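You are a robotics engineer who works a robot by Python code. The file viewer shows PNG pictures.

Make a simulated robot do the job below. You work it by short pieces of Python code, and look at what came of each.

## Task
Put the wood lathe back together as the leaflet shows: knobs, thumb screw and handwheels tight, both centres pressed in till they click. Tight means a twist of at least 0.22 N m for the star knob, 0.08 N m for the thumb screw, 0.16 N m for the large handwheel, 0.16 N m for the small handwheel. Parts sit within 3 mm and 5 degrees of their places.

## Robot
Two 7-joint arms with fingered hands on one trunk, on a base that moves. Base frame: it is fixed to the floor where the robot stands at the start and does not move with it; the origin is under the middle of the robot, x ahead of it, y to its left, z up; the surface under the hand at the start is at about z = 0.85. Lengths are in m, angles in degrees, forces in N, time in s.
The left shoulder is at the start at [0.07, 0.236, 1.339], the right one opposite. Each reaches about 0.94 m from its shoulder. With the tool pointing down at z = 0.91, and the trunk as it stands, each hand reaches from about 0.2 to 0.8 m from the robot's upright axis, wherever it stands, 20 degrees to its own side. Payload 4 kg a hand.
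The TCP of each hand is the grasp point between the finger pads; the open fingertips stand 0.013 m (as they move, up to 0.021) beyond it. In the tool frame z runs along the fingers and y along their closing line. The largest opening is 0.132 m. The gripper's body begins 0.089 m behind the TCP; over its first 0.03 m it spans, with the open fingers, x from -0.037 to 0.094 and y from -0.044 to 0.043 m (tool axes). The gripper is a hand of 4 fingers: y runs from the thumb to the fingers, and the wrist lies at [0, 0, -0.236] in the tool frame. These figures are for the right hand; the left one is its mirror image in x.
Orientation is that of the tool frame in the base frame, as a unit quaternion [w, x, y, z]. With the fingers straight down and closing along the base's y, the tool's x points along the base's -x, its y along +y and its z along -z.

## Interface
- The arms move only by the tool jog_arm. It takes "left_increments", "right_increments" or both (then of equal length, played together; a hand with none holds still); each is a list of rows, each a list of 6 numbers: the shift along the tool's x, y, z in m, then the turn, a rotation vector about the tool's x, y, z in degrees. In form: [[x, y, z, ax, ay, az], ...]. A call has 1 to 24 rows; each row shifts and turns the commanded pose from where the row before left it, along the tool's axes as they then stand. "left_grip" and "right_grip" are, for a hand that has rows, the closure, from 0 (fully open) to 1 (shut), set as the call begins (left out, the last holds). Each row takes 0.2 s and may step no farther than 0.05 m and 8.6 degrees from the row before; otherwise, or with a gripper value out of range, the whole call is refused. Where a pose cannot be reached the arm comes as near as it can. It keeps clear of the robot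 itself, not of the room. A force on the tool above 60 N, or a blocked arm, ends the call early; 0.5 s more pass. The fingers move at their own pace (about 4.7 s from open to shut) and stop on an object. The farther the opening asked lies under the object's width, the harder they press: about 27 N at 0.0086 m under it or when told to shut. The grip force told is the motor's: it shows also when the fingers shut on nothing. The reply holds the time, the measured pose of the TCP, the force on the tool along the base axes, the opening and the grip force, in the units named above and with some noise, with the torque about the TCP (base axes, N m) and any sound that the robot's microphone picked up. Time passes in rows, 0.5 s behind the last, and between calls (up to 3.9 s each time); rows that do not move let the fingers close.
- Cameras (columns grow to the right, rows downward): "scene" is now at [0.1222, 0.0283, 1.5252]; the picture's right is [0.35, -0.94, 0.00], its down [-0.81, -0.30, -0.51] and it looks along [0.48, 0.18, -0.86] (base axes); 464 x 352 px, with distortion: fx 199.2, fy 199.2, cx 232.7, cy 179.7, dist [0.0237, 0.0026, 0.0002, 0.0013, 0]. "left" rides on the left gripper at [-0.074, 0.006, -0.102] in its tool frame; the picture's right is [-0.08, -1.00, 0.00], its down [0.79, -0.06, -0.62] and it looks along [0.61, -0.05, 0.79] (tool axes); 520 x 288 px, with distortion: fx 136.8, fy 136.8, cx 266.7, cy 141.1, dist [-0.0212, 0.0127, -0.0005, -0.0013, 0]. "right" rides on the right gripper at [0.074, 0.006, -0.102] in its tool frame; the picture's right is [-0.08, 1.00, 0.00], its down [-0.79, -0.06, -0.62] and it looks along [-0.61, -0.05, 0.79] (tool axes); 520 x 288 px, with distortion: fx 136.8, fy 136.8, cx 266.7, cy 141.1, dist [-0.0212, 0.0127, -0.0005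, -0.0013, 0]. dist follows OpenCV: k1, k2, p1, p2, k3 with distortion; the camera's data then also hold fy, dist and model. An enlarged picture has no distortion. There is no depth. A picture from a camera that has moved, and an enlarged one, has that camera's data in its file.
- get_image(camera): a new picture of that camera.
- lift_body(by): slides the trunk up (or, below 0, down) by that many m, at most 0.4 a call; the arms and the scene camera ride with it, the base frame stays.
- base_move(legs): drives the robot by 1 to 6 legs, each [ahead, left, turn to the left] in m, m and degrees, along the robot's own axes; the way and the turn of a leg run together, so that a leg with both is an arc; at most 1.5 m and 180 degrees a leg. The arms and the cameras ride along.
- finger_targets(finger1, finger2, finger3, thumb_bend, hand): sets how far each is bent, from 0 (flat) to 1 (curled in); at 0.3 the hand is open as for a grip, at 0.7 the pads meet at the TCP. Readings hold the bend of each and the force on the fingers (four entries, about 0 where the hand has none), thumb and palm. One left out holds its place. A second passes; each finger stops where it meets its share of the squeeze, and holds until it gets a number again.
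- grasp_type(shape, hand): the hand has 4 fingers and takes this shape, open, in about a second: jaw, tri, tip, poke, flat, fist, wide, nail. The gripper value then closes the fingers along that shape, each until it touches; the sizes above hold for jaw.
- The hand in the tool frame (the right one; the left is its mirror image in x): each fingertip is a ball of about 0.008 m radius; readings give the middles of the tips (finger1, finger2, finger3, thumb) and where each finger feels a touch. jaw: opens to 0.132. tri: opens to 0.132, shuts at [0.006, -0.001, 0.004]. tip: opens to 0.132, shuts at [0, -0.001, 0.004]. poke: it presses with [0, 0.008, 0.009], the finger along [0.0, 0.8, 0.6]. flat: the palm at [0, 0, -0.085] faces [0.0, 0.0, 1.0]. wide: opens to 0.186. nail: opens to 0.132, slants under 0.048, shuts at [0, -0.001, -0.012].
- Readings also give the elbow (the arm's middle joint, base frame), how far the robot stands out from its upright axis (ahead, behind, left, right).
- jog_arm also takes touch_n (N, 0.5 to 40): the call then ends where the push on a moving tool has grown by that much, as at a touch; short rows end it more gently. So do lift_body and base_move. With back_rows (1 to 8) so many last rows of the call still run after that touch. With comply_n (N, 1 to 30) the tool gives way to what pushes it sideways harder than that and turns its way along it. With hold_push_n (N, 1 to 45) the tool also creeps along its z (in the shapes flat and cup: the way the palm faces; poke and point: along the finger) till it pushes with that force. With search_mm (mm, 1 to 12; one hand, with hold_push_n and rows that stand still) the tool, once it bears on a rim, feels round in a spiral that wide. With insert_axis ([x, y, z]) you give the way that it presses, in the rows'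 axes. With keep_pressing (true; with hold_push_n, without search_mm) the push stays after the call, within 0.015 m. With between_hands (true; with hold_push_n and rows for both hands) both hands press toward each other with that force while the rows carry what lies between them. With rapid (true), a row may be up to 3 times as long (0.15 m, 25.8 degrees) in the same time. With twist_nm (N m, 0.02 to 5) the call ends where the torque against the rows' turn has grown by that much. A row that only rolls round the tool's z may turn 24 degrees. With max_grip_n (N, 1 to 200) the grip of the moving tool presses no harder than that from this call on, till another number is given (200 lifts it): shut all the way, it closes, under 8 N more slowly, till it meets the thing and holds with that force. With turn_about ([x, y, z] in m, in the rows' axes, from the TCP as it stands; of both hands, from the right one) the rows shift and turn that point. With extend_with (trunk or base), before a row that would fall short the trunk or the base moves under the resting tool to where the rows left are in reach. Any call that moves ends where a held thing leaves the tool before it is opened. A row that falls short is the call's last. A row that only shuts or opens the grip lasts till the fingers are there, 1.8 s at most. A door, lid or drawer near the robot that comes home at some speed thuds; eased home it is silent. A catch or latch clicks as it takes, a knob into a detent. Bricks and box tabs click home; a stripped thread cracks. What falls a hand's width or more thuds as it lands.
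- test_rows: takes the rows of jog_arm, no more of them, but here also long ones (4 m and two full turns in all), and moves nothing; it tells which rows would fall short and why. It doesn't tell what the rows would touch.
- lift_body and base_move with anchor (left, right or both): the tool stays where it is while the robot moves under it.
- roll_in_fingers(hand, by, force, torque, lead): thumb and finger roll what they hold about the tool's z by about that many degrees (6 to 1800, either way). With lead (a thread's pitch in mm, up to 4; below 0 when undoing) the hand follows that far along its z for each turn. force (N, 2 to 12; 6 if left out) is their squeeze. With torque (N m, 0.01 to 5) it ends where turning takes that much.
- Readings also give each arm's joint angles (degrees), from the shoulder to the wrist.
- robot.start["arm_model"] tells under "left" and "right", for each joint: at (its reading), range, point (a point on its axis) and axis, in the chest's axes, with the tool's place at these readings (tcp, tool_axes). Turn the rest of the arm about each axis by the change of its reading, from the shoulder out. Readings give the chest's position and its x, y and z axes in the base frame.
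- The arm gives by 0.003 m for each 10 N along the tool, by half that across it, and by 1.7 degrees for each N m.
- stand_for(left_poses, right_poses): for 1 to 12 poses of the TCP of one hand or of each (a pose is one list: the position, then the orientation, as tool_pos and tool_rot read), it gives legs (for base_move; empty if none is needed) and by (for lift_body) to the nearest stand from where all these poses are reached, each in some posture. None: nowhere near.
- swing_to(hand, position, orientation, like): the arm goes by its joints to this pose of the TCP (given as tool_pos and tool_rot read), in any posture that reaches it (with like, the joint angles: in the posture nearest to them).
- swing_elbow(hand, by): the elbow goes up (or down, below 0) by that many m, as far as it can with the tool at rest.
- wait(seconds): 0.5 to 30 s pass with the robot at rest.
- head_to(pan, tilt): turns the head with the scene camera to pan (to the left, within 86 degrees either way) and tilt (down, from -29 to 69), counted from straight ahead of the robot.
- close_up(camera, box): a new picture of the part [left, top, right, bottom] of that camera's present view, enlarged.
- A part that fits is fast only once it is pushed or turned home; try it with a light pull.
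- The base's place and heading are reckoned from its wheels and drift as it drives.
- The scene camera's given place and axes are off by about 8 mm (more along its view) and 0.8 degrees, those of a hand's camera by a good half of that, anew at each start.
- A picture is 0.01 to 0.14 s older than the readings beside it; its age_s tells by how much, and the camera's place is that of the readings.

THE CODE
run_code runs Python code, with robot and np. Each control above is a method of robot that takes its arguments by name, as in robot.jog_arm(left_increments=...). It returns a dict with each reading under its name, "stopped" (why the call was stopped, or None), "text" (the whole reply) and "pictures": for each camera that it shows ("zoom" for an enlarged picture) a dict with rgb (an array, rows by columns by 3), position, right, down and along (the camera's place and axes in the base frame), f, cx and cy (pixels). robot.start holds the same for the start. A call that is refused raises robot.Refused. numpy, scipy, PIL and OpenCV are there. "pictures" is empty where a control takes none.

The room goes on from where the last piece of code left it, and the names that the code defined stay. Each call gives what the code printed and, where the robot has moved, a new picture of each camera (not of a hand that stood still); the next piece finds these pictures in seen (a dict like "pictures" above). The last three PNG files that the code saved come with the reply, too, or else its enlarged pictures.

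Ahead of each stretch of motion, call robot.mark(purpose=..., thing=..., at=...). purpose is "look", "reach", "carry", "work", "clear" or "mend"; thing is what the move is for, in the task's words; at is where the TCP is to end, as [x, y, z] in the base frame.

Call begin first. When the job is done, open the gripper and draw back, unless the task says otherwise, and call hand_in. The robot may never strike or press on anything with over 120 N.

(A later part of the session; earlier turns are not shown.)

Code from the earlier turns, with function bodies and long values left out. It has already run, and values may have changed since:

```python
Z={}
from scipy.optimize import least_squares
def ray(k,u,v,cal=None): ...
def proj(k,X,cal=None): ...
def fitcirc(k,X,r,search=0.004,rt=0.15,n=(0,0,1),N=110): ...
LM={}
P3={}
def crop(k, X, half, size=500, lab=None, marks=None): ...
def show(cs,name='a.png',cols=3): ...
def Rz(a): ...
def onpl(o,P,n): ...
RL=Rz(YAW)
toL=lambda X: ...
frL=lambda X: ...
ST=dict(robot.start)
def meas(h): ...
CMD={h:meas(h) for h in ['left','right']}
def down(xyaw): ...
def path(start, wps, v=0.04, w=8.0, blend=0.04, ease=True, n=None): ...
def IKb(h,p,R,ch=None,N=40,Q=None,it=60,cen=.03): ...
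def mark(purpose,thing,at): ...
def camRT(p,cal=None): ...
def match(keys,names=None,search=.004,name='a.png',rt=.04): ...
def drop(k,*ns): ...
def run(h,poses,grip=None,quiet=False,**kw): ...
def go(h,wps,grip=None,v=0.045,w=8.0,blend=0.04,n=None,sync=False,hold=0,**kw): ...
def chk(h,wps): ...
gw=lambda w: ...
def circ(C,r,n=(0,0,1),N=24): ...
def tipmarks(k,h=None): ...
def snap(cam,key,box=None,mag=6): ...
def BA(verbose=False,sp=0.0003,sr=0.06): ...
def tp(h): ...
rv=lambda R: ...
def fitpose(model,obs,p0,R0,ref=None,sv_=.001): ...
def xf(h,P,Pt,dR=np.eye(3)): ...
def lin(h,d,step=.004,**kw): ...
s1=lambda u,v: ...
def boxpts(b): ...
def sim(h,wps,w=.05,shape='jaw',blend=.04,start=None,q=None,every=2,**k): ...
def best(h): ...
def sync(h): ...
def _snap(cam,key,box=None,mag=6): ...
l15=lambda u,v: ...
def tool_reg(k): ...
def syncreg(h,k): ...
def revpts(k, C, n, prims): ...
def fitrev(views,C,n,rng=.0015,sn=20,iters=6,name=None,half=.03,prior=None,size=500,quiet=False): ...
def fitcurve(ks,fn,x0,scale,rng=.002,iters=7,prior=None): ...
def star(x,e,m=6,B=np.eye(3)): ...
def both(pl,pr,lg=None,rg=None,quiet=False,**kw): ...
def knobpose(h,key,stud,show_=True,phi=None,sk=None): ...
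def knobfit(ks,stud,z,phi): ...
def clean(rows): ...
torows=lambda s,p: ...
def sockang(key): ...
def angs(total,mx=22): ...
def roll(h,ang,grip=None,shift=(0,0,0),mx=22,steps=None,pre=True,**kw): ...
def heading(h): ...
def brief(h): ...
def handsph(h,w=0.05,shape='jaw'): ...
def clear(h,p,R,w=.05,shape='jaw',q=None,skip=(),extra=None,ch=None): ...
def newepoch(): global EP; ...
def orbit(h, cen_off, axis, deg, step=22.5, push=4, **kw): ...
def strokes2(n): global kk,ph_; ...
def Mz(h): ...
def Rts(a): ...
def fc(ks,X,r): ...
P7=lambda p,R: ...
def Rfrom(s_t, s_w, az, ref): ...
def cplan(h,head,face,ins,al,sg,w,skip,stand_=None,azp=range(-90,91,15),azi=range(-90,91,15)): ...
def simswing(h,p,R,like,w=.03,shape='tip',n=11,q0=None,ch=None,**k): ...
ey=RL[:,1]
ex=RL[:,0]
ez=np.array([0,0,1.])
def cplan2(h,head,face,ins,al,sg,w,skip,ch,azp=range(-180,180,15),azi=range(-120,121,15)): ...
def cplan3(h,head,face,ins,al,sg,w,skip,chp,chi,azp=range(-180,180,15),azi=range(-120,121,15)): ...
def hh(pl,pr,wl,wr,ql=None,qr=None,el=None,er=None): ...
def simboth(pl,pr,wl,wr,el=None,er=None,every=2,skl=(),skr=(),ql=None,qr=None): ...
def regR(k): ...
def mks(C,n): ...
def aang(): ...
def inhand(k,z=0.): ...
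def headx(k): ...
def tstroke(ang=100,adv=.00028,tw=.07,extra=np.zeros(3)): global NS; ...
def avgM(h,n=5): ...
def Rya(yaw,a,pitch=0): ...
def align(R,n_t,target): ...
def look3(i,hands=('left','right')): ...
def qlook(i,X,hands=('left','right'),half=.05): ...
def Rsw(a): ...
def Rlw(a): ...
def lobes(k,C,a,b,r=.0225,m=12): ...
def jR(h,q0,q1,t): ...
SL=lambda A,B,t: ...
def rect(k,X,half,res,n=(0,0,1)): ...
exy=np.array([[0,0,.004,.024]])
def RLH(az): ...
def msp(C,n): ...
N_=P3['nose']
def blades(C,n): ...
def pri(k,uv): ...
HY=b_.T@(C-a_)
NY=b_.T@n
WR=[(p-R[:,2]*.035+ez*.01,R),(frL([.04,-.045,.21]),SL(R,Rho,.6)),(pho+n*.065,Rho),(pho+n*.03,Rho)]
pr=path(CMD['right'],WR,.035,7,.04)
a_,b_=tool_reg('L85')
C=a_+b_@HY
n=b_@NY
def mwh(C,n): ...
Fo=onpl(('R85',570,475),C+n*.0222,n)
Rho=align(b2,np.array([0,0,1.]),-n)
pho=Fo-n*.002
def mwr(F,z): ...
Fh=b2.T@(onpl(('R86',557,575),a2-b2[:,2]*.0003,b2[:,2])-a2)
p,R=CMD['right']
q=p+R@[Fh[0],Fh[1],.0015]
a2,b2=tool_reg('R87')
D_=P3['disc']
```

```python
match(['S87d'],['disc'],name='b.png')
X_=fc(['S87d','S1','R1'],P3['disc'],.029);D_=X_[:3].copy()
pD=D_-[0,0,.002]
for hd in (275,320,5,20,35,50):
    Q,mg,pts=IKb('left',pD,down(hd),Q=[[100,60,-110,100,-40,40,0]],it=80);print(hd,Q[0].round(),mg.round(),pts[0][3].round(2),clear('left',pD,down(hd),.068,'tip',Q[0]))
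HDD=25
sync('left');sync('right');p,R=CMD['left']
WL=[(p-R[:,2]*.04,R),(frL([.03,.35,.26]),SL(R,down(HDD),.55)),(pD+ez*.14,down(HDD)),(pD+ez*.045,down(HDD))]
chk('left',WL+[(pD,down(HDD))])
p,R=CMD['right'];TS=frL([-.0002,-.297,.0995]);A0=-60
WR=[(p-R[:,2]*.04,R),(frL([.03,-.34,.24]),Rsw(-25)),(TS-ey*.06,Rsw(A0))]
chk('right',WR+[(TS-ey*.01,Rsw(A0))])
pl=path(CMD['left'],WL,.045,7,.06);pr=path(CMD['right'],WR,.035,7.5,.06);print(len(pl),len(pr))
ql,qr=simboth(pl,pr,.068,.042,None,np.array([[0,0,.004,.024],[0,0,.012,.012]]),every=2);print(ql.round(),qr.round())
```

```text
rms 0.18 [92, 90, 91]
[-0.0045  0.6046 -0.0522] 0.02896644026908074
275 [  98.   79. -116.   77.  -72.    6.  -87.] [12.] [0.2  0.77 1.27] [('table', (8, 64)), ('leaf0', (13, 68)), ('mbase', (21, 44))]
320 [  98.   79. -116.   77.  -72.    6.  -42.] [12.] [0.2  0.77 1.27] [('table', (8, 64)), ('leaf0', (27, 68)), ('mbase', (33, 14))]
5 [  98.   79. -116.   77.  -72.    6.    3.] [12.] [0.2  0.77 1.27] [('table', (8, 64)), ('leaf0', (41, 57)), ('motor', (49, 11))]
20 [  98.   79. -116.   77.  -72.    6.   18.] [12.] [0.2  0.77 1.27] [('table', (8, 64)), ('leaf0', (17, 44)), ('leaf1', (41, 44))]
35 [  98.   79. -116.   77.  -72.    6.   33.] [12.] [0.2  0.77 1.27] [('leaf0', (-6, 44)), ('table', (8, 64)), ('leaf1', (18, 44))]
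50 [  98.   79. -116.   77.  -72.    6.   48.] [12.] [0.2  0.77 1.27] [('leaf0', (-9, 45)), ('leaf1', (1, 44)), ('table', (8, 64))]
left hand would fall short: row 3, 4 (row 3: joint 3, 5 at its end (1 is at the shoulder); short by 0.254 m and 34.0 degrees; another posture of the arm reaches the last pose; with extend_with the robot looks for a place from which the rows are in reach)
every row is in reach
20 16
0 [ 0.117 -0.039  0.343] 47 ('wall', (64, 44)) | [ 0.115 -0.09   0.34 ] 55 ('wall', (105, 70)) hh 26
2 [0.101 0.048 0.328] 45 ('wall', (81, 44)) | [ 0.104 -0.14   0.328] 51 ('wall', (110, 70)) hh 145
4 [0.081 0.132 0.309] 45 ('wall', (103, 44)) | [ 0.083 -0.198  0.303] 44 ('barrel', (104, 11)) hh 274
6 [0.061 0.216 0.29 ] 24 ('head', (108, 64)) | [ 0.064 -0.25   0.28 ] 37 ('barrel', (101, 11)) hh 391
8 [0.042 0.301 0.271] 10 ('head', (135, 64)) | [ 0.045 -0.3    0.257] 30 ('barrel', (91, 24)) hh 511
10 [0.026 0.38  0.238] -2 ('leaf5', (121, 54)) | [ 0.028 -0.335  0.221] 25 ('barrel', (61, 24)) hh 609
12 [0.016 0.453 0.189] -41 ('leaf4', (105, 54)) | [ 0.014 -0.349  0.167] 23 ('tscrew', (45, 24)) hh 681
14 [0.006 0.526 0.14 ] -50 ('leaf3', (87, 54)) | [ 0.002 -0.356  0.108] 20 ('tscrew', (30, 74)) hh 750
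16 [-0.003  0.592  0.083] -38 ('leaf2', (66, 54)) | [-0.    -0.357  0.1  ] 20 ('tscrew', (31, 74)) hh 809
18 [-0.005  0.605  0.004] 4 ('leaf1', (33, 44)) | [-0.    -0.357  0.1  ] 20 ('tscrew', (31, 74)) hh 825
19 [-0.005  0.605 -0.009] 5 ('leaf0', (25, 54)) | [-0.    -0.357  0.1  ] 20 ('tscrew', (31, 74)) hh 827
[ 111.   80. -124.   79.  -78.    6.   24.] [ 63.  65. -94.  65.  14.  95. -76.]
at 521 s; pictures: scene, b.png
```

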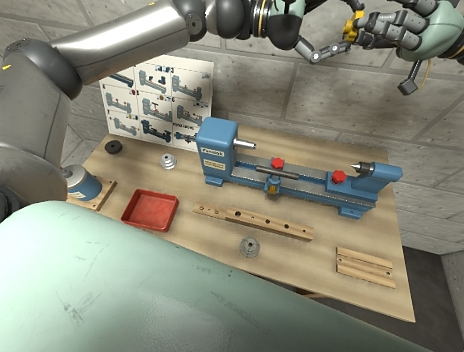

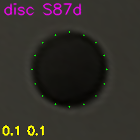

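```python
HDD=10
q0=np.array(ST['left_joint angles']);q1=IKb('left',pD+ez*.045,down(HDD),Q=[[98,79,-116,77,-72,6,10]],it=80)[0][0]
for t in np.linspace(0,1,9): a,b=jR('left',q0,q1,t);print(round(t,2),toL(a).round(3),(b[:,2]@RL).round(2),clear('left',a,b,.068,'tip')[0])
p,R=CMD['left']
for WL in ([(p-R[:,2]*.04,R),(frL([.10,.20,.27]),jR('left',q0,q1,.4)[1]),(frL([.03,.42,.17]),jR('left',q0,q1,.7)[1]),(pD+ez*.07-ey*.02,down(HDD)),(pD+ez*.04,down(HDD))],
           [(p-R[:,2]*.04,R),(frL([.08,.22,.24]),jR('left',q0,q1,.35)[1]),(frL([.02,.42,.11]),jR('left',q0,q1,.7)[1]),(pD+ez*.055-ey*.03,down(HDD)),(pD+ez*.04,down(HDD))]):
    chk('left',WL+[(pD,down(HDD))]);q=sim('left',WL,.068,'tip',blend=.08,every=2)
```

```text
0.0 [ 0.113 -0.062  0.344] [ 0. -1.  0.] ('wall', (67, 44))
0.12 [ 0.159 -0.009  0.277] [ 0.14 -0.97 -0.21] ('wall', (34, 44))
0.25 [0.193 0.065 0.214] [ 0.27 -0.88 -0.4 ] ('wall', (11, 44))
0.38 [0.211 0.156 0.158] [ 0.35 -0.74 -0.58] ('leaf5', (-12, 4))
0.5 [0.209 0.255 0.109] [ 0.38 -0.57 -0.73] ('leaf3', (-12, 69))
0.62 [0.185 0.356 0.068] [ 0.36 -0.4  -0.84] ('leaf4', (-13, 4))
0.75 [0.139 0.452 0.035] [ 0.28 -0.23 -0.93] ('leaf2', (-11, 68))
0.88 [0.075 0.537 0.01 ] [ 0.16 -0.09 -0.98] ('leaf2', (-6, 44))
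1.0 [-0.005  0.605 -0.009] [-0. -0. -1.] ('leaf0', (41, 54))
every row is in reach
0 [ 0.116 -0.039  0.344] [ 81  48 -75  96 -12  36 124] 47 [('wall', (64, 44)), ('leaf5', (127, 10)), ('motor', (159, 89))]
2 [0.114 0.018 0.33 ] [ 87  56 -78 100 -21  36 117] 43 [('wall', (74, 44)), ('leaf5', (150, 10)), ('head', (153, 70))]
4 [0.108 0.095 0.305] [ 96  65 -83 105 -34  35 106] 39 [('wall', (90, 44)), ('head', (125, 66)), ('leaf5', (141, 4))]
6 [0.102 0.163 0.282] [103  72 -86 109 -46  29  95] 34 [('head', (101, 64)), ('wall', (106, 44)), ('leaf5', (125, 66))]
8 [0.088 0.232 0.255] [109  78 -89 112 -57  25  84] 27 [('head', (80, 64)), ('leaf4', (106, 64)), ('leaf5', (106, 64))]
10 [0.067 0.303 0.223] [115  82 -95 111 -69  24  71] 15 [('leaf5', (102, 54)), ('leaf4', (109, 64)), ('head', (113, 64))]
12 [0.044 0.377 0.188] [ 120   86 -100  110  -79   19   57] 5 [('leaf5', (97, 54)), ('leaf4', (103, 54)), ('head', (104, 24))]
14 [0.025 0.446 0.143] [ 120   88 -103  106  -84   13   43] -5 [('leaf4', (91, 54)), ('leaf3', (92, 54)), ('leaf5', (110, 44))]
16 [0.011 0.509 0.087] [ 121   86 -113   96  -84    9   28] -18 [('leaf2', (73, 54)), ('leaf3', (83, 44)), ('motor', (92, 11))]
18 [-0.003  0.58   0.018] [ 116   82 -123   84  -82    6   13] 2 [('motor', (52, 11)), ('leaf1', (56, 54)), ('leaf0', (58, 54))]
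20 [-0.005  0.605 -0.014] [ 109   80 -122   79  -78    6    8] 6 [('leaf0', (39, 54)), ('table', (48, 64)), ('motor', (50, 11))]
every row is in reach
0 [ 0.116 -0.039  0.344] [ 81  48 -75  96 -12  36 124] 47 [('wall', (64, 44)), ('leaf5', (127, 10)), ('motor', (159, 89))]
2 [0.108 0.038 0.318] [ 86  59 -78 102 -20  37 116] 41 [('wall', (80, 44)), ('head', (135, 70)), ('leaf5', (143, 10))]
4 [0.095 0.122 0.282] [ 92  71 -83 108 -32  35 104] 35 [('head', (97, 64)), ('wall', (103, 44)), ('leaf5', (124, 13))]
6 [0.082 0.2   0.247] [ 97  80 -85 113 -43  30  91] 30 [('head', (61, 64)), ('spindle', (104, 64)), ('leaf4', (112, 64))]
8 [0.064 0.274 0.205] [ 99  85 -86 113 -57  27  76] 27 [('head', (71, 64)), ('sthread', (83, 64)), ('spindle', (88, 64))]
10 [0.043 0.344 0.159] [100  88 -87 113 -68  21  61] 16 [('head', (72, 24)), ('leaf4', (88, 54)), ('leaf5', (92, 54))]
12 [0.023 0.415 0.112] [ 96  92 -87 113 -74  11  49] 10 [('leaf3', (78, 54)), ('sthread', (84, 14)), ('leaf4', (88, 54))]
14 [0.01  0.486 0.064] [ 93  88 -89 101 -81   8  32] 3 [('leaf2', (64, 54)), ('leaf1', (75, 54)), ('leaf3', (81, 44))]
16 [-0.003  0.569  0.006] [  98   83 -104   86  -82    4   14] 1 [('motor', (49, 11)), ('leaf0', (49, 54)), ('leaf1', (55, 44))]
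18 [-0.005  0.605 -0.014] [ 105   80 -117   78  -79    5    8] 5 [('leaf0', (39, 54)), ('table', (48, 64)), ('motor', (50, 11))]
at 521 s; pictures: scene
```

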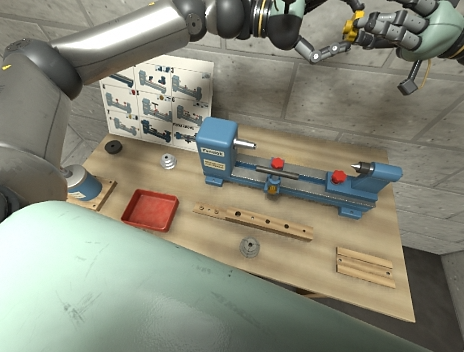

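```python
p,R=CMD['left']
WL=[(p-R[:,2]*.04,R),(frL([.08,.22,.24]),jR('left',q0,q1,.35)[1]),(frL([.025,.42,.11]),jR('left',q0,q1,.62)[1]),(pD+ez*.055-ey*.04,jR('left',q0,q1,.9)[1]),(pD+ez*.035,down(HDD))]
chk('left',WL+[(pD,down(HDD))])
pl=path(CMD['left'],WL,.043,7,.08);pr=path(CMD['right'],WR,.035,7.5,.06,n=len(pl))
ql,qr=simboth(pl,pr,.068,.042,None,np.array([[0,0,.004,.024],[0,0,.012,.012]]),every=3)
mark('clear','small handwheel',WL[0][0])
run('left',[(p,R)],grip=gw(.068),quiet=True);print(ST['right_finger forces'],ST['left_width'])
mark('carry','small handwheel',TS-ey*.01)
both(pl,pr)
snap('right','R88');snap('left','L88');snap('scene','S88',[150,100,450,290])
for k in ('R88','L88'): Z[k]['sp']=.0006;Z[k]['sr']=.12
match(['S88'],['scrA','scrB','scrC','scrD','crack','pulley'],name='b.png');match(['R88','L88'],['scrB','scrE','disc','crack'],name='b.png')
a2,b2=tool_reg('R88')
mts=[circ(frL([-.0002,-.284,.0995]),.02,ey),circ(TS,.004,ey)]
show([crop(k,TS-ey*.02,.06,750,marks=mts+mwr(a2-b2[:,2]*.002,b2[:,2])) for k in ('R88','S88')],'a.png')
```

```text
every row is in reach
0 [ 0.117 -0.04   0.343] 47 ('wall', (64, 44)) | [ 0.115 -0.086  0.34 ] 55 ('wall', (105, 70)) hh 23
3 [0.103 0.068 0.305] 39 ('wall', (88, 44)) | [ 0.103 -0.144  0.327] 51 ('wall', (111, 70)) hh 166
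6 [0.087 0.173 0.26 ] 32 ('head', (74, 64)) | [ 0.08  -0.208  0.299] 43 ('barrel', (101, 11)) hh 308
9 [0.065 0.275 0.204] 30 ('head', (70, 64)) | [ 0.058 -0.265  0.273] 35 ('barrel', (107, 11)) hh 445
12 [0.037 0.376 0.139] 19 ('leaf4', (82, 54)) | [ 0.037 -0.318  0.244] 28 ('barrel', (76, 24)) hh 578
15 [0.014 0.474 0.069] 12 ('leaf2', (65, 54)) | [ 0.02  -0.345  0.194] 23 ('tscrew', (49, 24)) hh 692
18 [-0.004  0.575 -0.004] 6 ('motor', (41, 11)) | [ 0.006 -0.354  0.128] 21 ('tscrew', (33, 74)) hh 796
20 [-0.005  0.605 -0.019] 3 ('leaf0', (37, 54)) | [-0.    -0.357  0.1  ] 20 ('tscrew', (31, 74)) hh 828
[0.0, 12.6, 0.1, 0.1, 12.5, 0.0] 0.0669
t 528.8 stopped: None {'right_touch': [None, [-0.0014, 0.0224, 0.0053], None, [-0.0021, -0.0224, 0.0029]], "left joints allow a turn about the tool's z of": [180.0, -160.0], "right joints allow a turn about the tool's z of": [330.0, -150.0]}
  left pos [0.4636 0.8261 0.908 ] L [-0.0043  0.6078 -0.0179] err mm [-0.1  3.3  1.3] deg [ 0.2 -0.1 -0.1] F [0.0, -0.3, -0.3] M [0.0, -0.02, 0.01] w 0.0667 g 0.1 [0.0, 0.0, 0.0, 0.0, 0.1, 0.1] q [ 88  81 -97  78 -82   2   7]
  right pos [ 0.5564 -0.1342  1.0247] L [-0.0006 -0.3569  0.0988] err mm [-0.4  0.  -0.7] deg [-0.  -0.1 -0.2] F [0.2, 0.4, 0.3] M [-0.01, -0.03, -0.01] w 0.0414 g 13.9 [0.1, 12.6, 0.0, 0.0, 12.1, 0.0] q [ 62  64 -92  64  20  95 -71]
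at 529 s; pictures: scene, right, left, b.png, a.png
```

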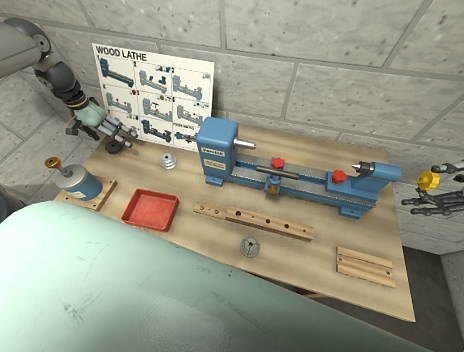

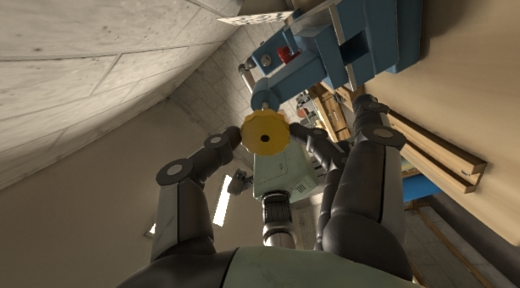

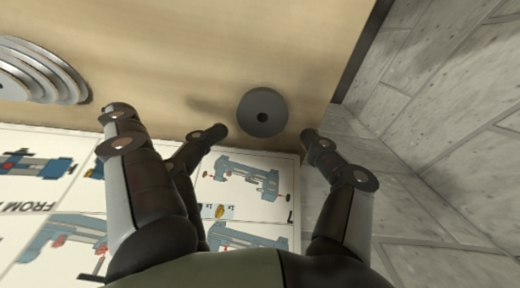

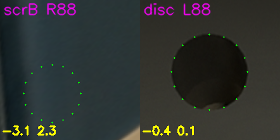

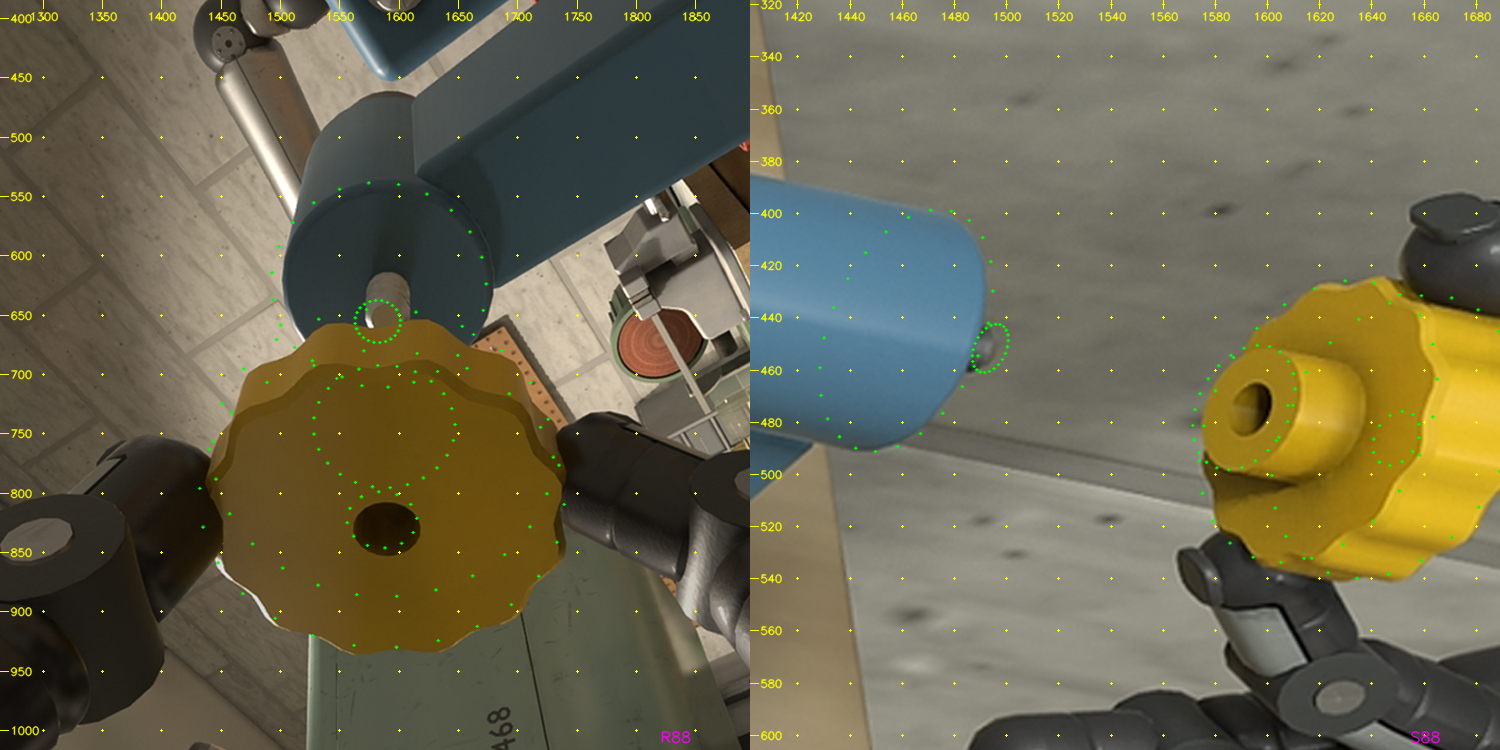

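```python
drop('R88','scrB');BA(['disc'])
def onaxis(o,P,n):
    t_,d_=ray(*o);s=np.linalg.lstsq(np.c_[n,-d_],t_-P,rcond=None)[0];return P+n*s[0],np.linalg.norm(P+n*s[0]-t_-d_*s[1])*1000
def regview(k,cor,sp=.001,sr=.15):
    pr=np.r_[[sp]*3,[np.radians(sr)]*3]
    def f(x):
        Z[k]['d']=x*pr;return np.r_[np.concatenate([(proj(k,X)-np.array(uv))/.6 for X,uv in cor]),x]
    s=least_squares(f,np.zeros(6),diff_step=None);f(s.x);print('reg',k,(Z[k]['d'][:3]*1000).round(2),np.degrees(Z[k]['d'][3:]).round(2),s.fun[:-6].round(1))
TS,e=onaxis(('S88',1491,451),P3['quill2'],ey);print(toL(TS),e)
BE,_=fitrev({'S88':[('c',0,.02,1),('l',.002,.04,.02)]},frL([-.0002,-.283,.0995]),ey,sn=.1,prior=lambda C,n:[(C-P3['quill2'])@ex/2e-4,(C-P3['quill2'])@ez/2e-4])
X1,r1,v1,_=fitcirc('R88',BE,.02,search=.004,rt=.02,n=-ey)
regview('R88',[(TS,(1587,651)),(BE,proj('R88',X1))])
a2,b2=tool_reg('R88');F0=a2+b2@[-.0013,0,-.002];z0=b2[:,2]
VW={'R88':[('c',0,.0044)],'S88':[('c',.022,.0102),('c',.022,.0044),('c',.0125,.0102,1)]}
F0,z0=fitrev(VW,F0,z0,rng=.001,sn=2);HW=b2.T@(F0-a2);NW=b2.T@z0;print(HW,NW)
mts=[circ(BE,.02,ey),circ(TS,.0035,ey)]
show([crop(k,TS-ey*.035,.045,750,marks=mts+mwr(F0,z0)) for k in ('R88','S88')],'a.png')
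show([crop('R88',TS,.012,500)],'b.png')
```

```text
scene [5.1 2.2 2.5] [ 0.31 -0.35  0.1 ] +- [0.3 0.4 0.3] [0.04 0.03 0.02]
left [ 3.  -0.9  0.7] [-0.17 -0.26  0.34] +- [0.1 0.2 0.2] [0.03 0.03 0.03]
right [2.2 0.9 1.7] [ 0.17  0.03 -0.12] +- [0.1 0.2 0.2] [0.04 0.03 0.03]
ET {0: array([ 0.84,  2.04, -0.07]), 1: array([ 0.04, -0.32, -0.03])}
disc [0.4638 0.8231 0.8735] L [-0.0044  0.6049 -0.0524] [0.3 0.4 0.5] {'S1': 0.2, 'R1': 0.1, 'L1': 0.0, 'S87d': 0.0, 'L88': 0.0}
cost 328 880 {'R81': (0.51, 0.062), 'R82': (1.16, 0.135), 'S87d': (0.01, 0.005), 'L88': (0.19, 0.02), 'S88': (0.07, 0.004)}
[-0.0003 -0.2961  0.0994] 0.14851285523071336
fitrev L [-0.0005 -0.2831  0.0992] nL [-0.  1. -0.] rms 0.36 [52]
reg R88 [-0.8   0.37  0.41] [-0.08 -0.12 -0.06] [ 2.  -1.2 -2.3  1.3]
fitrev L [-0.0017 -0.3578  0.0992] nL [ 0.015  1.    -0.025] rms 0.4 [37, 114]
[-0.0016  0.0004 -0.0019] [0.0253 0.0165 0.9995]
at 529 s; pictures: a.png, b.png
```

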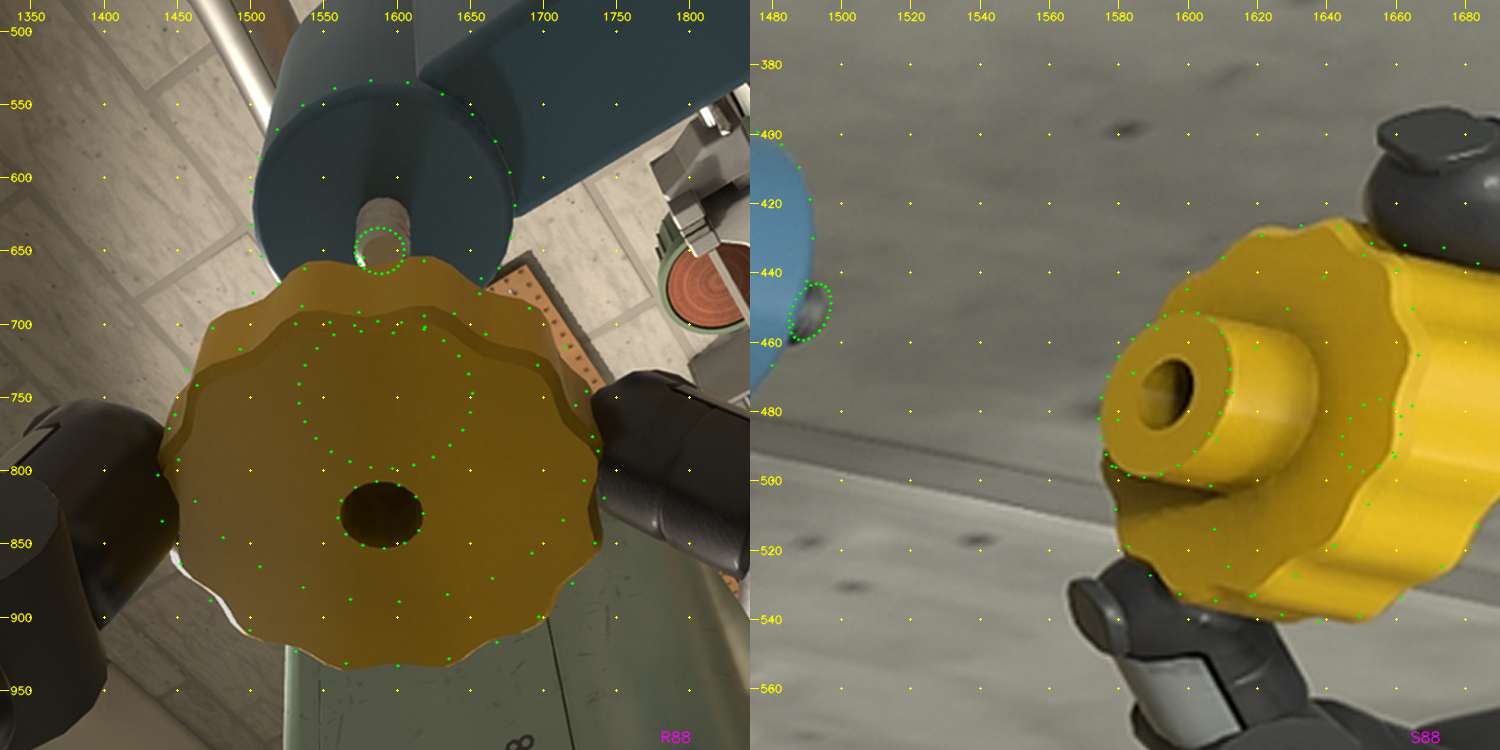

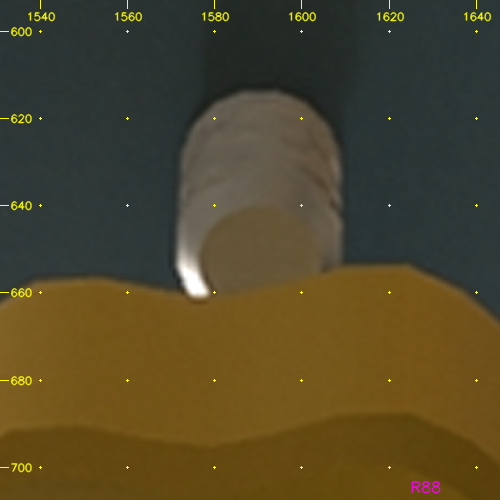

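```python
regview('R88',[(TS,(1590.3,652.5)),(BE,proj('R88',X1)*0+[1591,616])]);print(proj('R88',BE))
a2,b2=tool_reg('R88');F0,z0=fitrev(VW,a2+b2@HW,b2[:,2],rng=.001,sn=1.5);HW=b2.T@(F0-a2);NW=b2.T@z0;print(HW,NW)
Rn=align(b2,NW*.5+np.array([0,0,.5]),ey);pn=TS-ey*.002-Rn@(HW+NW*.022);CMD['right']=(a2,b2)
syncreg('left','L88');D_=P3['disc'];pD=D_-[0,0,.0025]
both(path(CMD['left'],[(pD,down(HDD))],n=5),path(CMD['right'],[(pn,Rn)],n=5))
ks=qlook(89,TS-ey*.01,('right',),half=.07);Z['S89']['d']=Z['S88']['d'].copy();snap('left','L89',[190,60,340,200]);Z['L89']['sp']=.0006;Z['L89']['sr']=.12;match(['L89'],['disc'],name='b.png');BA()
print(toL(tool_reg('L89')[0]),toL(pD))
Z['R89']['d']=Z['R88']['d'].copy();a2,b2=tool_reg('R89');F0=a2+b2@HW;z0=b2@NW;print(toL(F0+z0*.022),toL(TS))
show([crop(k,TS-ey*.0,.045,500,marks=mts+mwr(F0,z0)) for k in ('R89','S89')]+[crop('L89',D_,.05,500,marks=tipmarks('L89')+[circ(D_,.029)])],'a.png')
```

```text
reg R88 [-1.37 -0.29  2.18] [-0.38 -0.06  0.01] [-1.1 -9.4  1.   9.9]
[1591.5852  621.9383]
fitrev L [-0.0018 -0.3575  0.0994] nL [ 0.011  1.    -0.02 ] rms 0.42 [31, 111]
[-0.0008  0.0008 -0.003 ] [0.0245 0.0133 0.9996]
t 530.4 stopped: None {'right_touch': [None, [-0.0008, 0.0229, 0.0054], None, [-0.002, -0.0234, 0.0035]], "left joints allow a turn about the tool's z of": [180.0, -160.0], "right joints allow a turn about the tool's z of": [340.0, -160.0]}
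  left pos [0.4638 0.8223 0.8713] L [-0.0045  0.604  -0.0546] err mm [ 0.  -0.8  0.3] deg [ 0.2 -0.1 -0.1] F [0.0, -0.3, 0.9] M [0.01, -0.02, -0.03] w 0.0667 g 0.0 [0.0, 0.0, 0.0, 0.0, 0.1, 0.0] q [ 84  80 -98  77 -76   2   7]
  right pos [ 0.555  -0.0957  1.0252] L [ 0.0016 -0.3185  0.0993] err mm [ 1.1 -1.3 -0.7] deg [-0.2 -0.4 -0.4] F [0.0, -0.4, -0.4] M [0.0, -0.02, -0.01] w 0.0414 g 14.3 [0.0, 12.7, 0.0, 0.0, 12.1, 0.0] q [ 64  64 -96  70  22  89 -71]
scene [5.1 2.2 2.6] [ 0.31 -0.35  0.09] +- [0.3 0.4 0.3] [0.04 0.03 0.02]
left [ 3.  -0.9  0.7] [-0.17 -0.26  0.34] +- [0.1 0.2 0.2] [0.03 0.03 0.03]
right [2.2 0.9 1.8] [ 0.17  0.03 -0.12] +- [0.1 0.2 0.2] [0.04 0.03 0.03]
ET {0: array([ 0.85,  2.03, -0.07]), 1: array([ 0.02, -0.36, -0.03])}
cost 337 882 {'R82': (1.14, 0.133), 'S87d': (0.01, 0.005), 'L88': (0.36, 0.038), 'S88': (0.07, 0.005), 'L89': (1.51, 0.13)}
[-0.0039  0.604  -0.0547] [-0.0044  0.6049 -0.0549]
[ 0.     -0.299   0.1017] [-0.0003 -0.2961  0.0994]
at 530 s; pictures: scene, right, left, b.png, a.png
```

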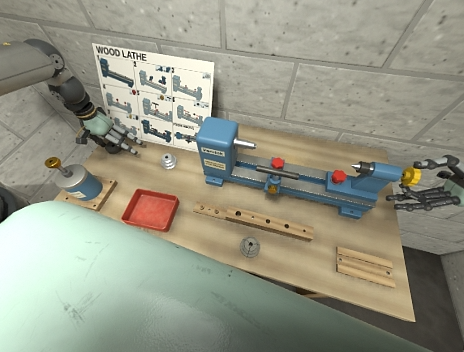

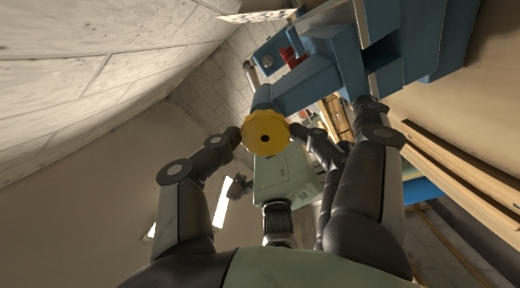

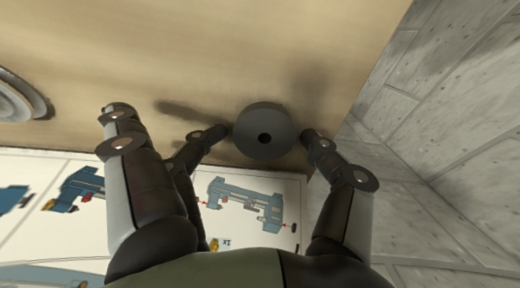

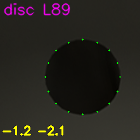

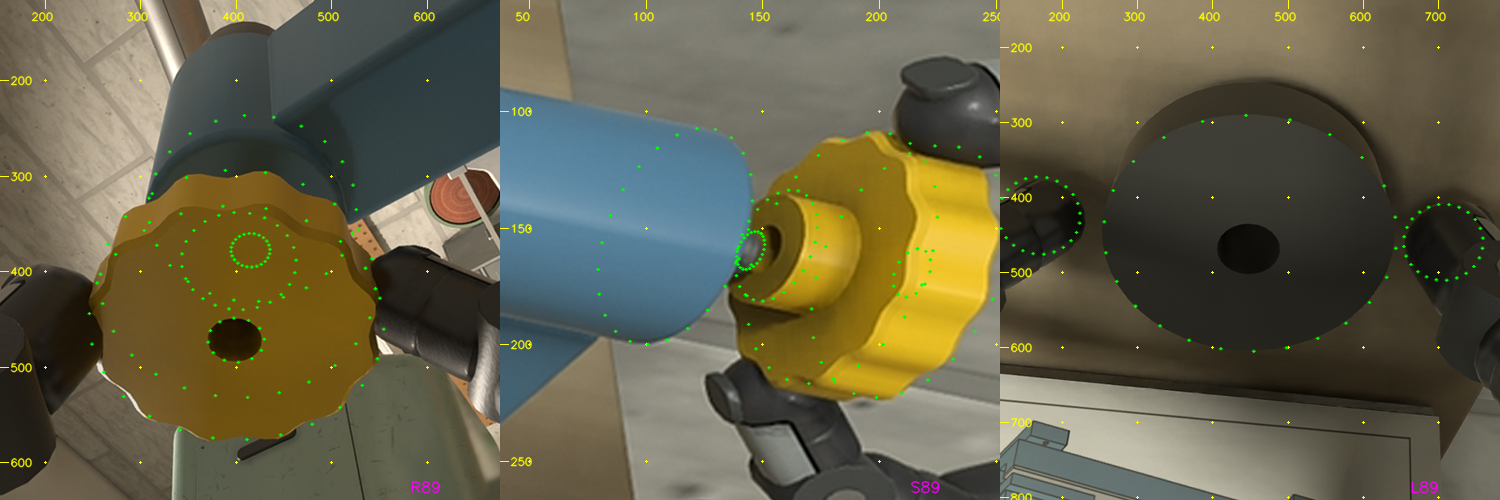

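```python
regview('R88',[(TS,(1590.3,652.5))]);print(proj('R88',BE))
a2,b2=tool_reg('R88');F0,z0=fitrev(VW,a2+b2@[-.0016,.0004,-.002],b2[:,2],rng=.001,sn=1.5);HW=b2.T@(F0-a2);NW=b2.T@z0;print(HW,NW)
def barrel(k):
    pf=[('c',.001,.02,1),('l',.004,.05,.02),('c',.058,.02,1)]
    X,_=fitrev({k:pf},BE,ey,rng=.003,sn=.05,quiet=True,prior=lambda C,n:[(C-BE)@ey/1e-5]);return X-BE
off88=barrel('R88');print(off88@RL*1000)
Z['R89']['d']=np.zeros(6);o=barrel('R89');print(o@RL*1000)
camRT(Z['R89']);Z['R89']['d'][:3]=-Z['R89']['R0'].T@(o-off88)
a2,b2=tool_reg('R89');F0=a2+b2@HW;z0=b2@NW;print('by R',toL(F0+z0*.022),z0@RL,toL(TS))
F1,z1=fitrev({'R89':[('c',0,.0044)],'S89':[('c',.022,.0102,1),('c',.022,.0044,1),('c',.0125,.0102,1),('l',.013,.021,.0102)]},F0,z0,rng=.0015,sn=.2);print('R+S',toL(F1+z1*.022))
show([crop(k,TS-ey*.0,.035,700,marks=mts+mwr(F1,z1)) for k in ('R89','S89')],'a.png')
```

```text
reg R88 [-1.35  0.21  0.03] [-0.01 -0.09 -0.02] [-0.2  0. ]
[1592.1306  627.9429]
fitrev L [-0.0013 -0.3578  0.0992] nL [ 0.004  1.    -0.027] rms 0.41 [36, 111]
[-0.0017  0.0006 -0.0018] [0.0154 0.0228 0.9996]
[ 0.0107 -0.      0.5273]
[-0.666   0.0001  0.3556]
by R [ 0.0004 -0.2992  0.1001] [ 0.0024  0.9998 -0.0185] [-0.0003 -0.2961  0.0994]
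fitrev L [-0.0008 -0.319   0.1015] nL [ 0.002  1.    -0.018] rms 0.42 [48, 92]
R+S [-0.0008 -0.297   0.1011]
at 530 s; pictures: a.png
```

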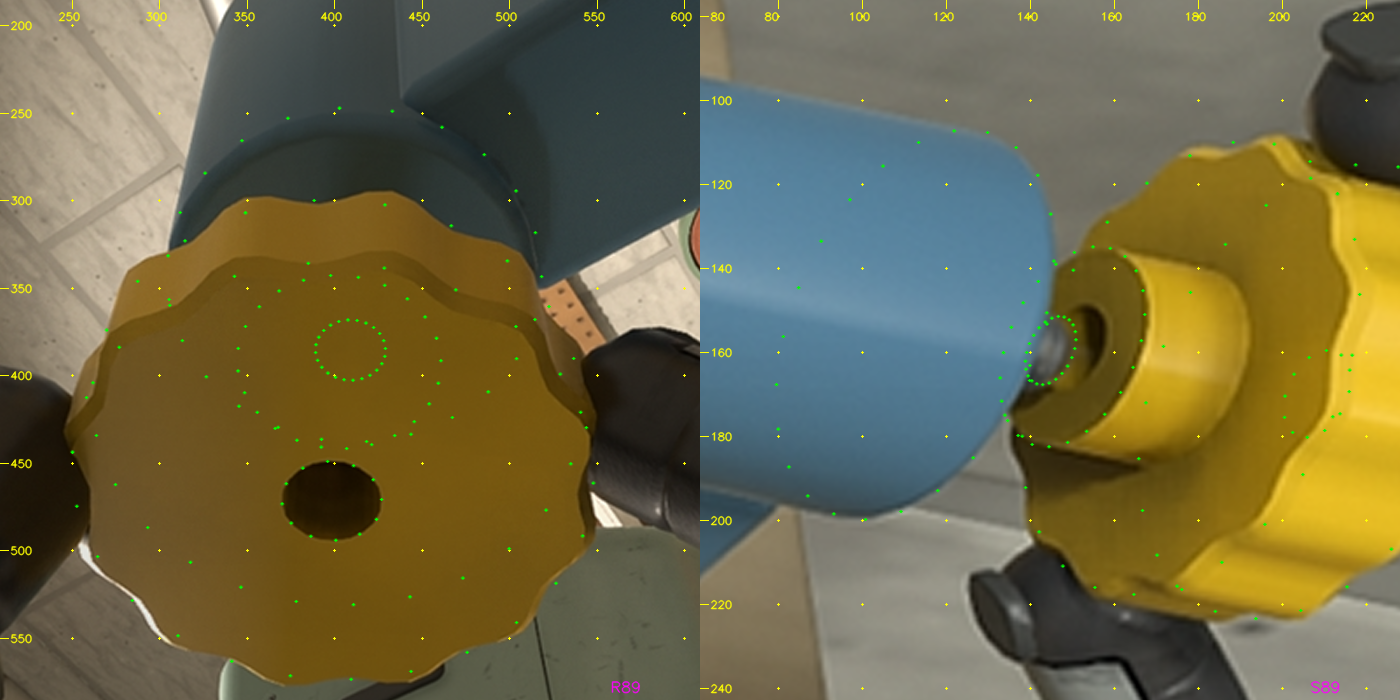

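```python
p,R=CMD['right'];p=p-ex*.0006-ez*.0007
mark('work','small handwheel',BE-ey*.02)
r=run('right',[(p+ey*d,R) for d in (.001,.0025,.004,.0055,.007,.0085,.010,.0115,.013,.0145,.016)],touch_n=4);brief('right')
def wlook(i):
    global F0,z0
    ks=qlook(i,TS-ey*.01,('right',),half=.07);s_,r_='S%d'%i,'R%d'%i;Z[s_]['d']=Z['S88']['d'].copy()
    o=barrel(r_);camRT(Z[r_]);Z[r_]['d']=np.r_[-Z[r_]['R0'].T@o,0,0,0]
    a2,b2=tool_reg(r_);F0=a2+b2@HW;z0=b2@NW;print('hub by R',toL(F0+z0*.022),toL(TS),toL(BE))
    show([crop(k,TS,.035,600,marks=mts+mwr(F0,z0)) for k in (r_,s_)],'a.png')
wlook(90)
```

```text
t 532.8 stopped: stopped in row 10 (right hand): the force on the tool changed by as much as was asked; the commanded pose now lies on the row's line, as far along as the tool got {'right_touch': [None, [-0.0014, 0.0237, 0.0049], None, [-0.0025, -0.0232, 0.0037]], "right joints allow a turn about the tool's z of": [340.0, -170.0], 'stopped in row 10 (right hand)': "the force on the tool changed by as much as was asked; the commanded pose now lies on the row's line, as far along as the tool got"}
  right pos [ 0.5535 -0.0878  1.024 ] L [ 0.0008 -0.3105  0.0981] err mm [ 1.7 -9.3 -1.2] deg [-0.2 -0.4 -0.4] F [0.5, -1.4, -0.5] M [0.02, -0.01, 0.01] w 0.0407 g 13.7 [0.1, 13.1, 0.1, 0.0, 12.2, 0.0] q [ 64  64 -98  72  22  88 -71]
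  hd 5.6 L [ 0.0008 -0.3105  0.0981] F [ 0.6  0.2 -1.4] Mz -0.012 w 0.0407 [0.1, 13.1, 0.1, 0.0, 12.2, 0.0] j7 -70.8 | stopped in row 10 (right hand): the force on the tool changed by as much as was asked; the commanded pose now lies on the row's line, as far along as the tool got [] [None, [-0.0014, 0.0237, 0.0049], None, [-0.0025, -0.0232, 0.0037]]
hub by R [-0.0007 -0.2895  0.0989] [-0.0003 -0.2961  0.0994] [-0.0005 -0.2831  0.0992]
at 533 s; pictures: scene, right, a.png
```

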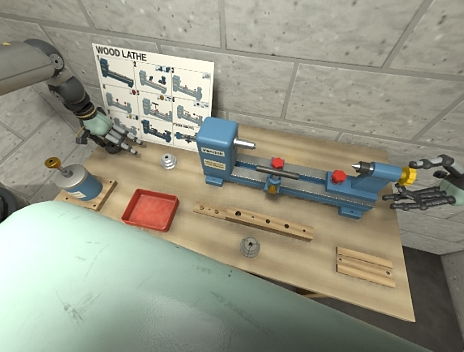

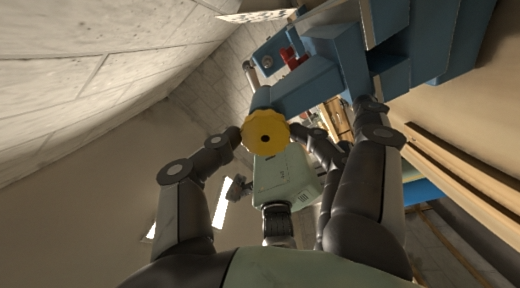

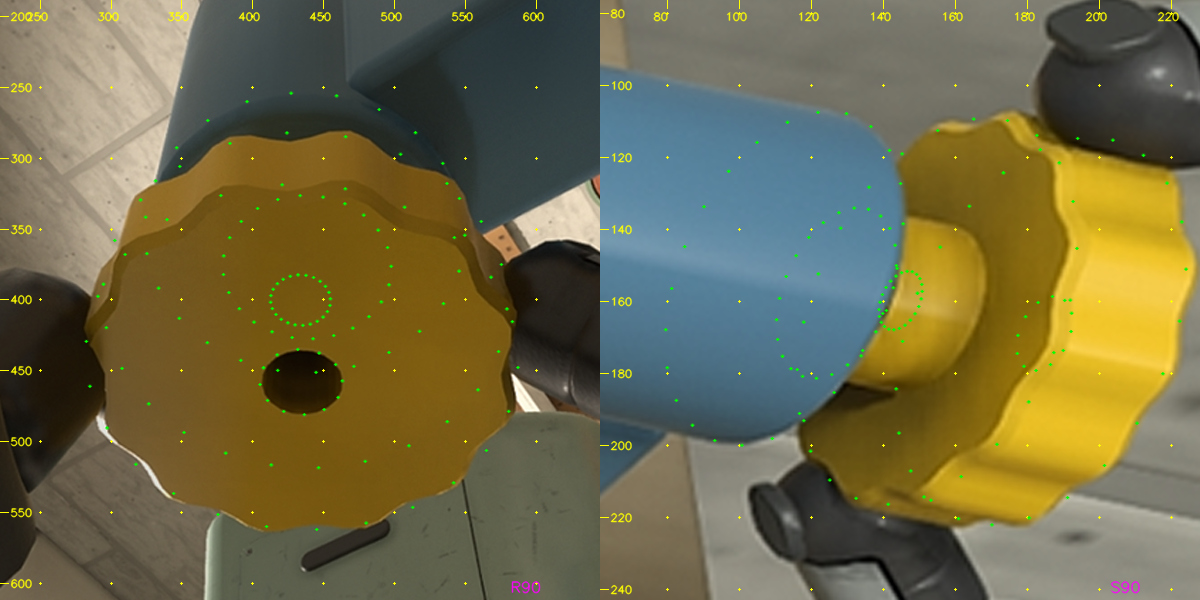

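```python
for y in (-.3105,-.3055):
    print(min((clear('right',frL([0,y,.0995]),Rsw(a),.05,'tip',skip=('tscrew',))[0] for a in range(0,360,10)),key=lambda c:c[1][0]))
def screw(h,ang,off,pitch,push=.0006,st=8.4,**kw):
    p,R=CMD[h];off=np.array([off[0],off[1],0]);c=p+R@off;z=R[:,2];A=np.linspace(0,ang,int(np.ceil(abs(ang)/st))+1)[1:]
    ps=[(c+z*(push*min(1,(i+1)/2)+abs(a)/360*pitch)-R@Rz(a)@off,R@Rz(a)) for i,a in enumerate(A)]
    r=run(h,ps+[ps[-1]]*2,quiet=True,**kw);brief(h);print('  meanF L',np.array(ST[h+'_mean force'])@RL);return r
screw('right',234,HW,.00125,twist_nm=.12)
wlook(91)
```

```text
('ts', (13, 64))
('ts', (8, 64))
  hd -171.3 L [-0.0017 -0.3094  0.1009] F [ 2.4  0.1 -3.1] Mz -0.073 w 0.0407 [0.0, 13.3, 0.1, 0.0, 13.2, 0.1] j7 81.8 | None [] [None, [-0.001, 0.0239, 0.0045], None, [-0.0027, -0.0229, 0.0029]]
  meanF L [-0.7246 -2.7248  2.24  ]
hub by R [-0.0005 -0.2894  0.1004] [-0.0003 -0.2961  0.0994] [-0.0005 -0.2831  0.0992]
at 539 s; pictures: scene, right, a.png
```

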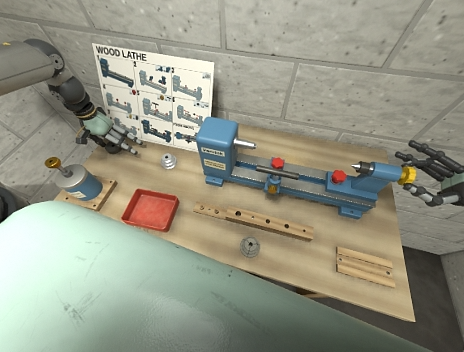

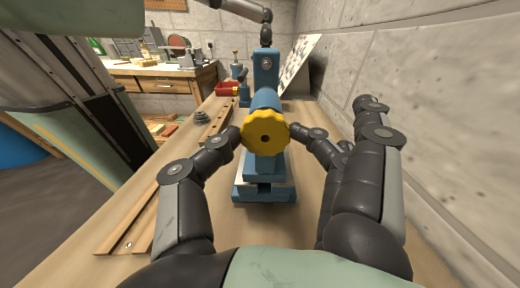

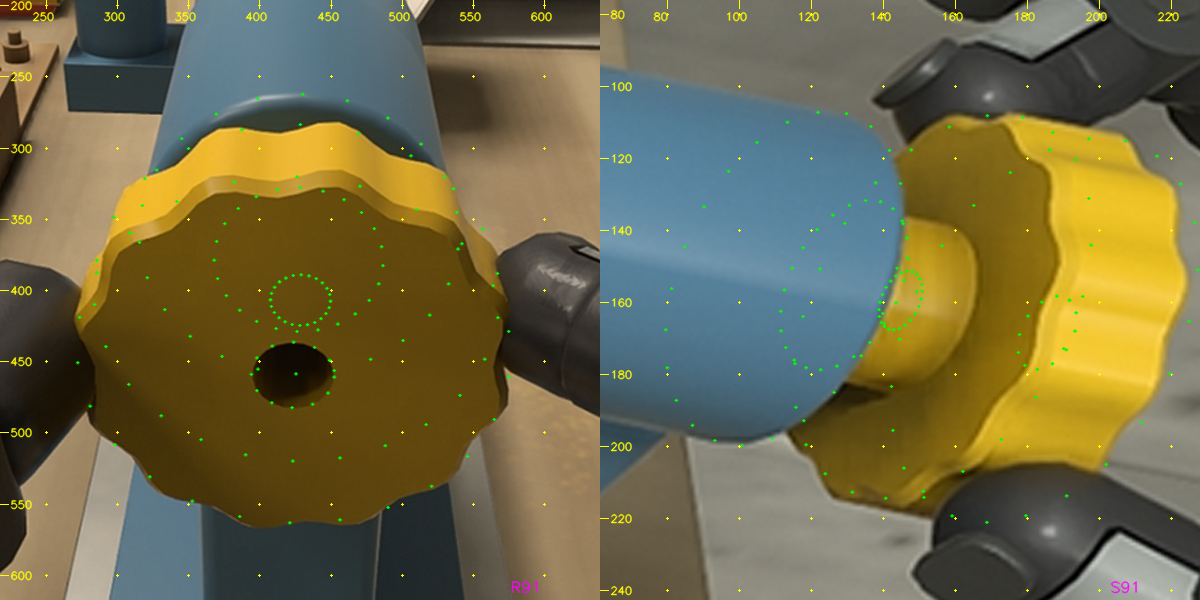

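```python
AL=lambda h:ST[h+" joints allow a turn about the tool's z of"]
print(np.round(ST['right_joint angles']),AL('right'))
p,R=CMD['right'];p1=p-ey*.0012+ez*.0003
ps=[(p1,R)]+[(p1,R@Rz(a)) for a in angs(-360,22)];ps[-1]=(p1+R@[-.0017,0,0],ps[-1][1])
run('right',ps,grip=gw(.054),quiet=True);brief('right');print(np.round(ST['right_joint angles']),AL('right'),ST['right_elbow'])
def wh(k='Rw',z=-.002):
    snap('right',k,[225,100,305,165]);a,b=tool_reg(k);X,r,_,_=fitcirc(k,a+b@[0,0,z],.0044,search=.004,rt=.05,n=-b[:,2]);print('   wheel in hand',b.T@(X-a),round(r,5),'lobe',round(lobes(k,X,b[:,0],b[:,1])[0],1));return b.T@(X-a)
wh()
snap('scene','S92',[380,150,440,205]);Z['S92']['d']=Z['S88']['d'].copy();show([crop('S92',TS,.035,500,marks=mts),crop('Rw',TS-ey*.012,.035,500)],'a.png')
```

```text
[ 75.  56. -97.  61. -70.  93.  82.] [110.0, -360.0]
  hd -170.2 L [-0.0017 -0.3102  0.1001] F [-0.2 -0.6 -0. ] Mz 0.01 w 0.0539 [0.1, 0.0, 0.1, 0.0, 0.1, 0.0] j7 -144.6 | None [] None
[  50.   55.  -82.   58.   75.   97. -145.] [360.0, -40.0] [0.2782, -0.3002, 1.1288]
   wheel in hand [ 0.0009  0.0007 -0.002 ] 0.00425 lobe 7.2
at 543 s; pictures: scene, right, a.png
```

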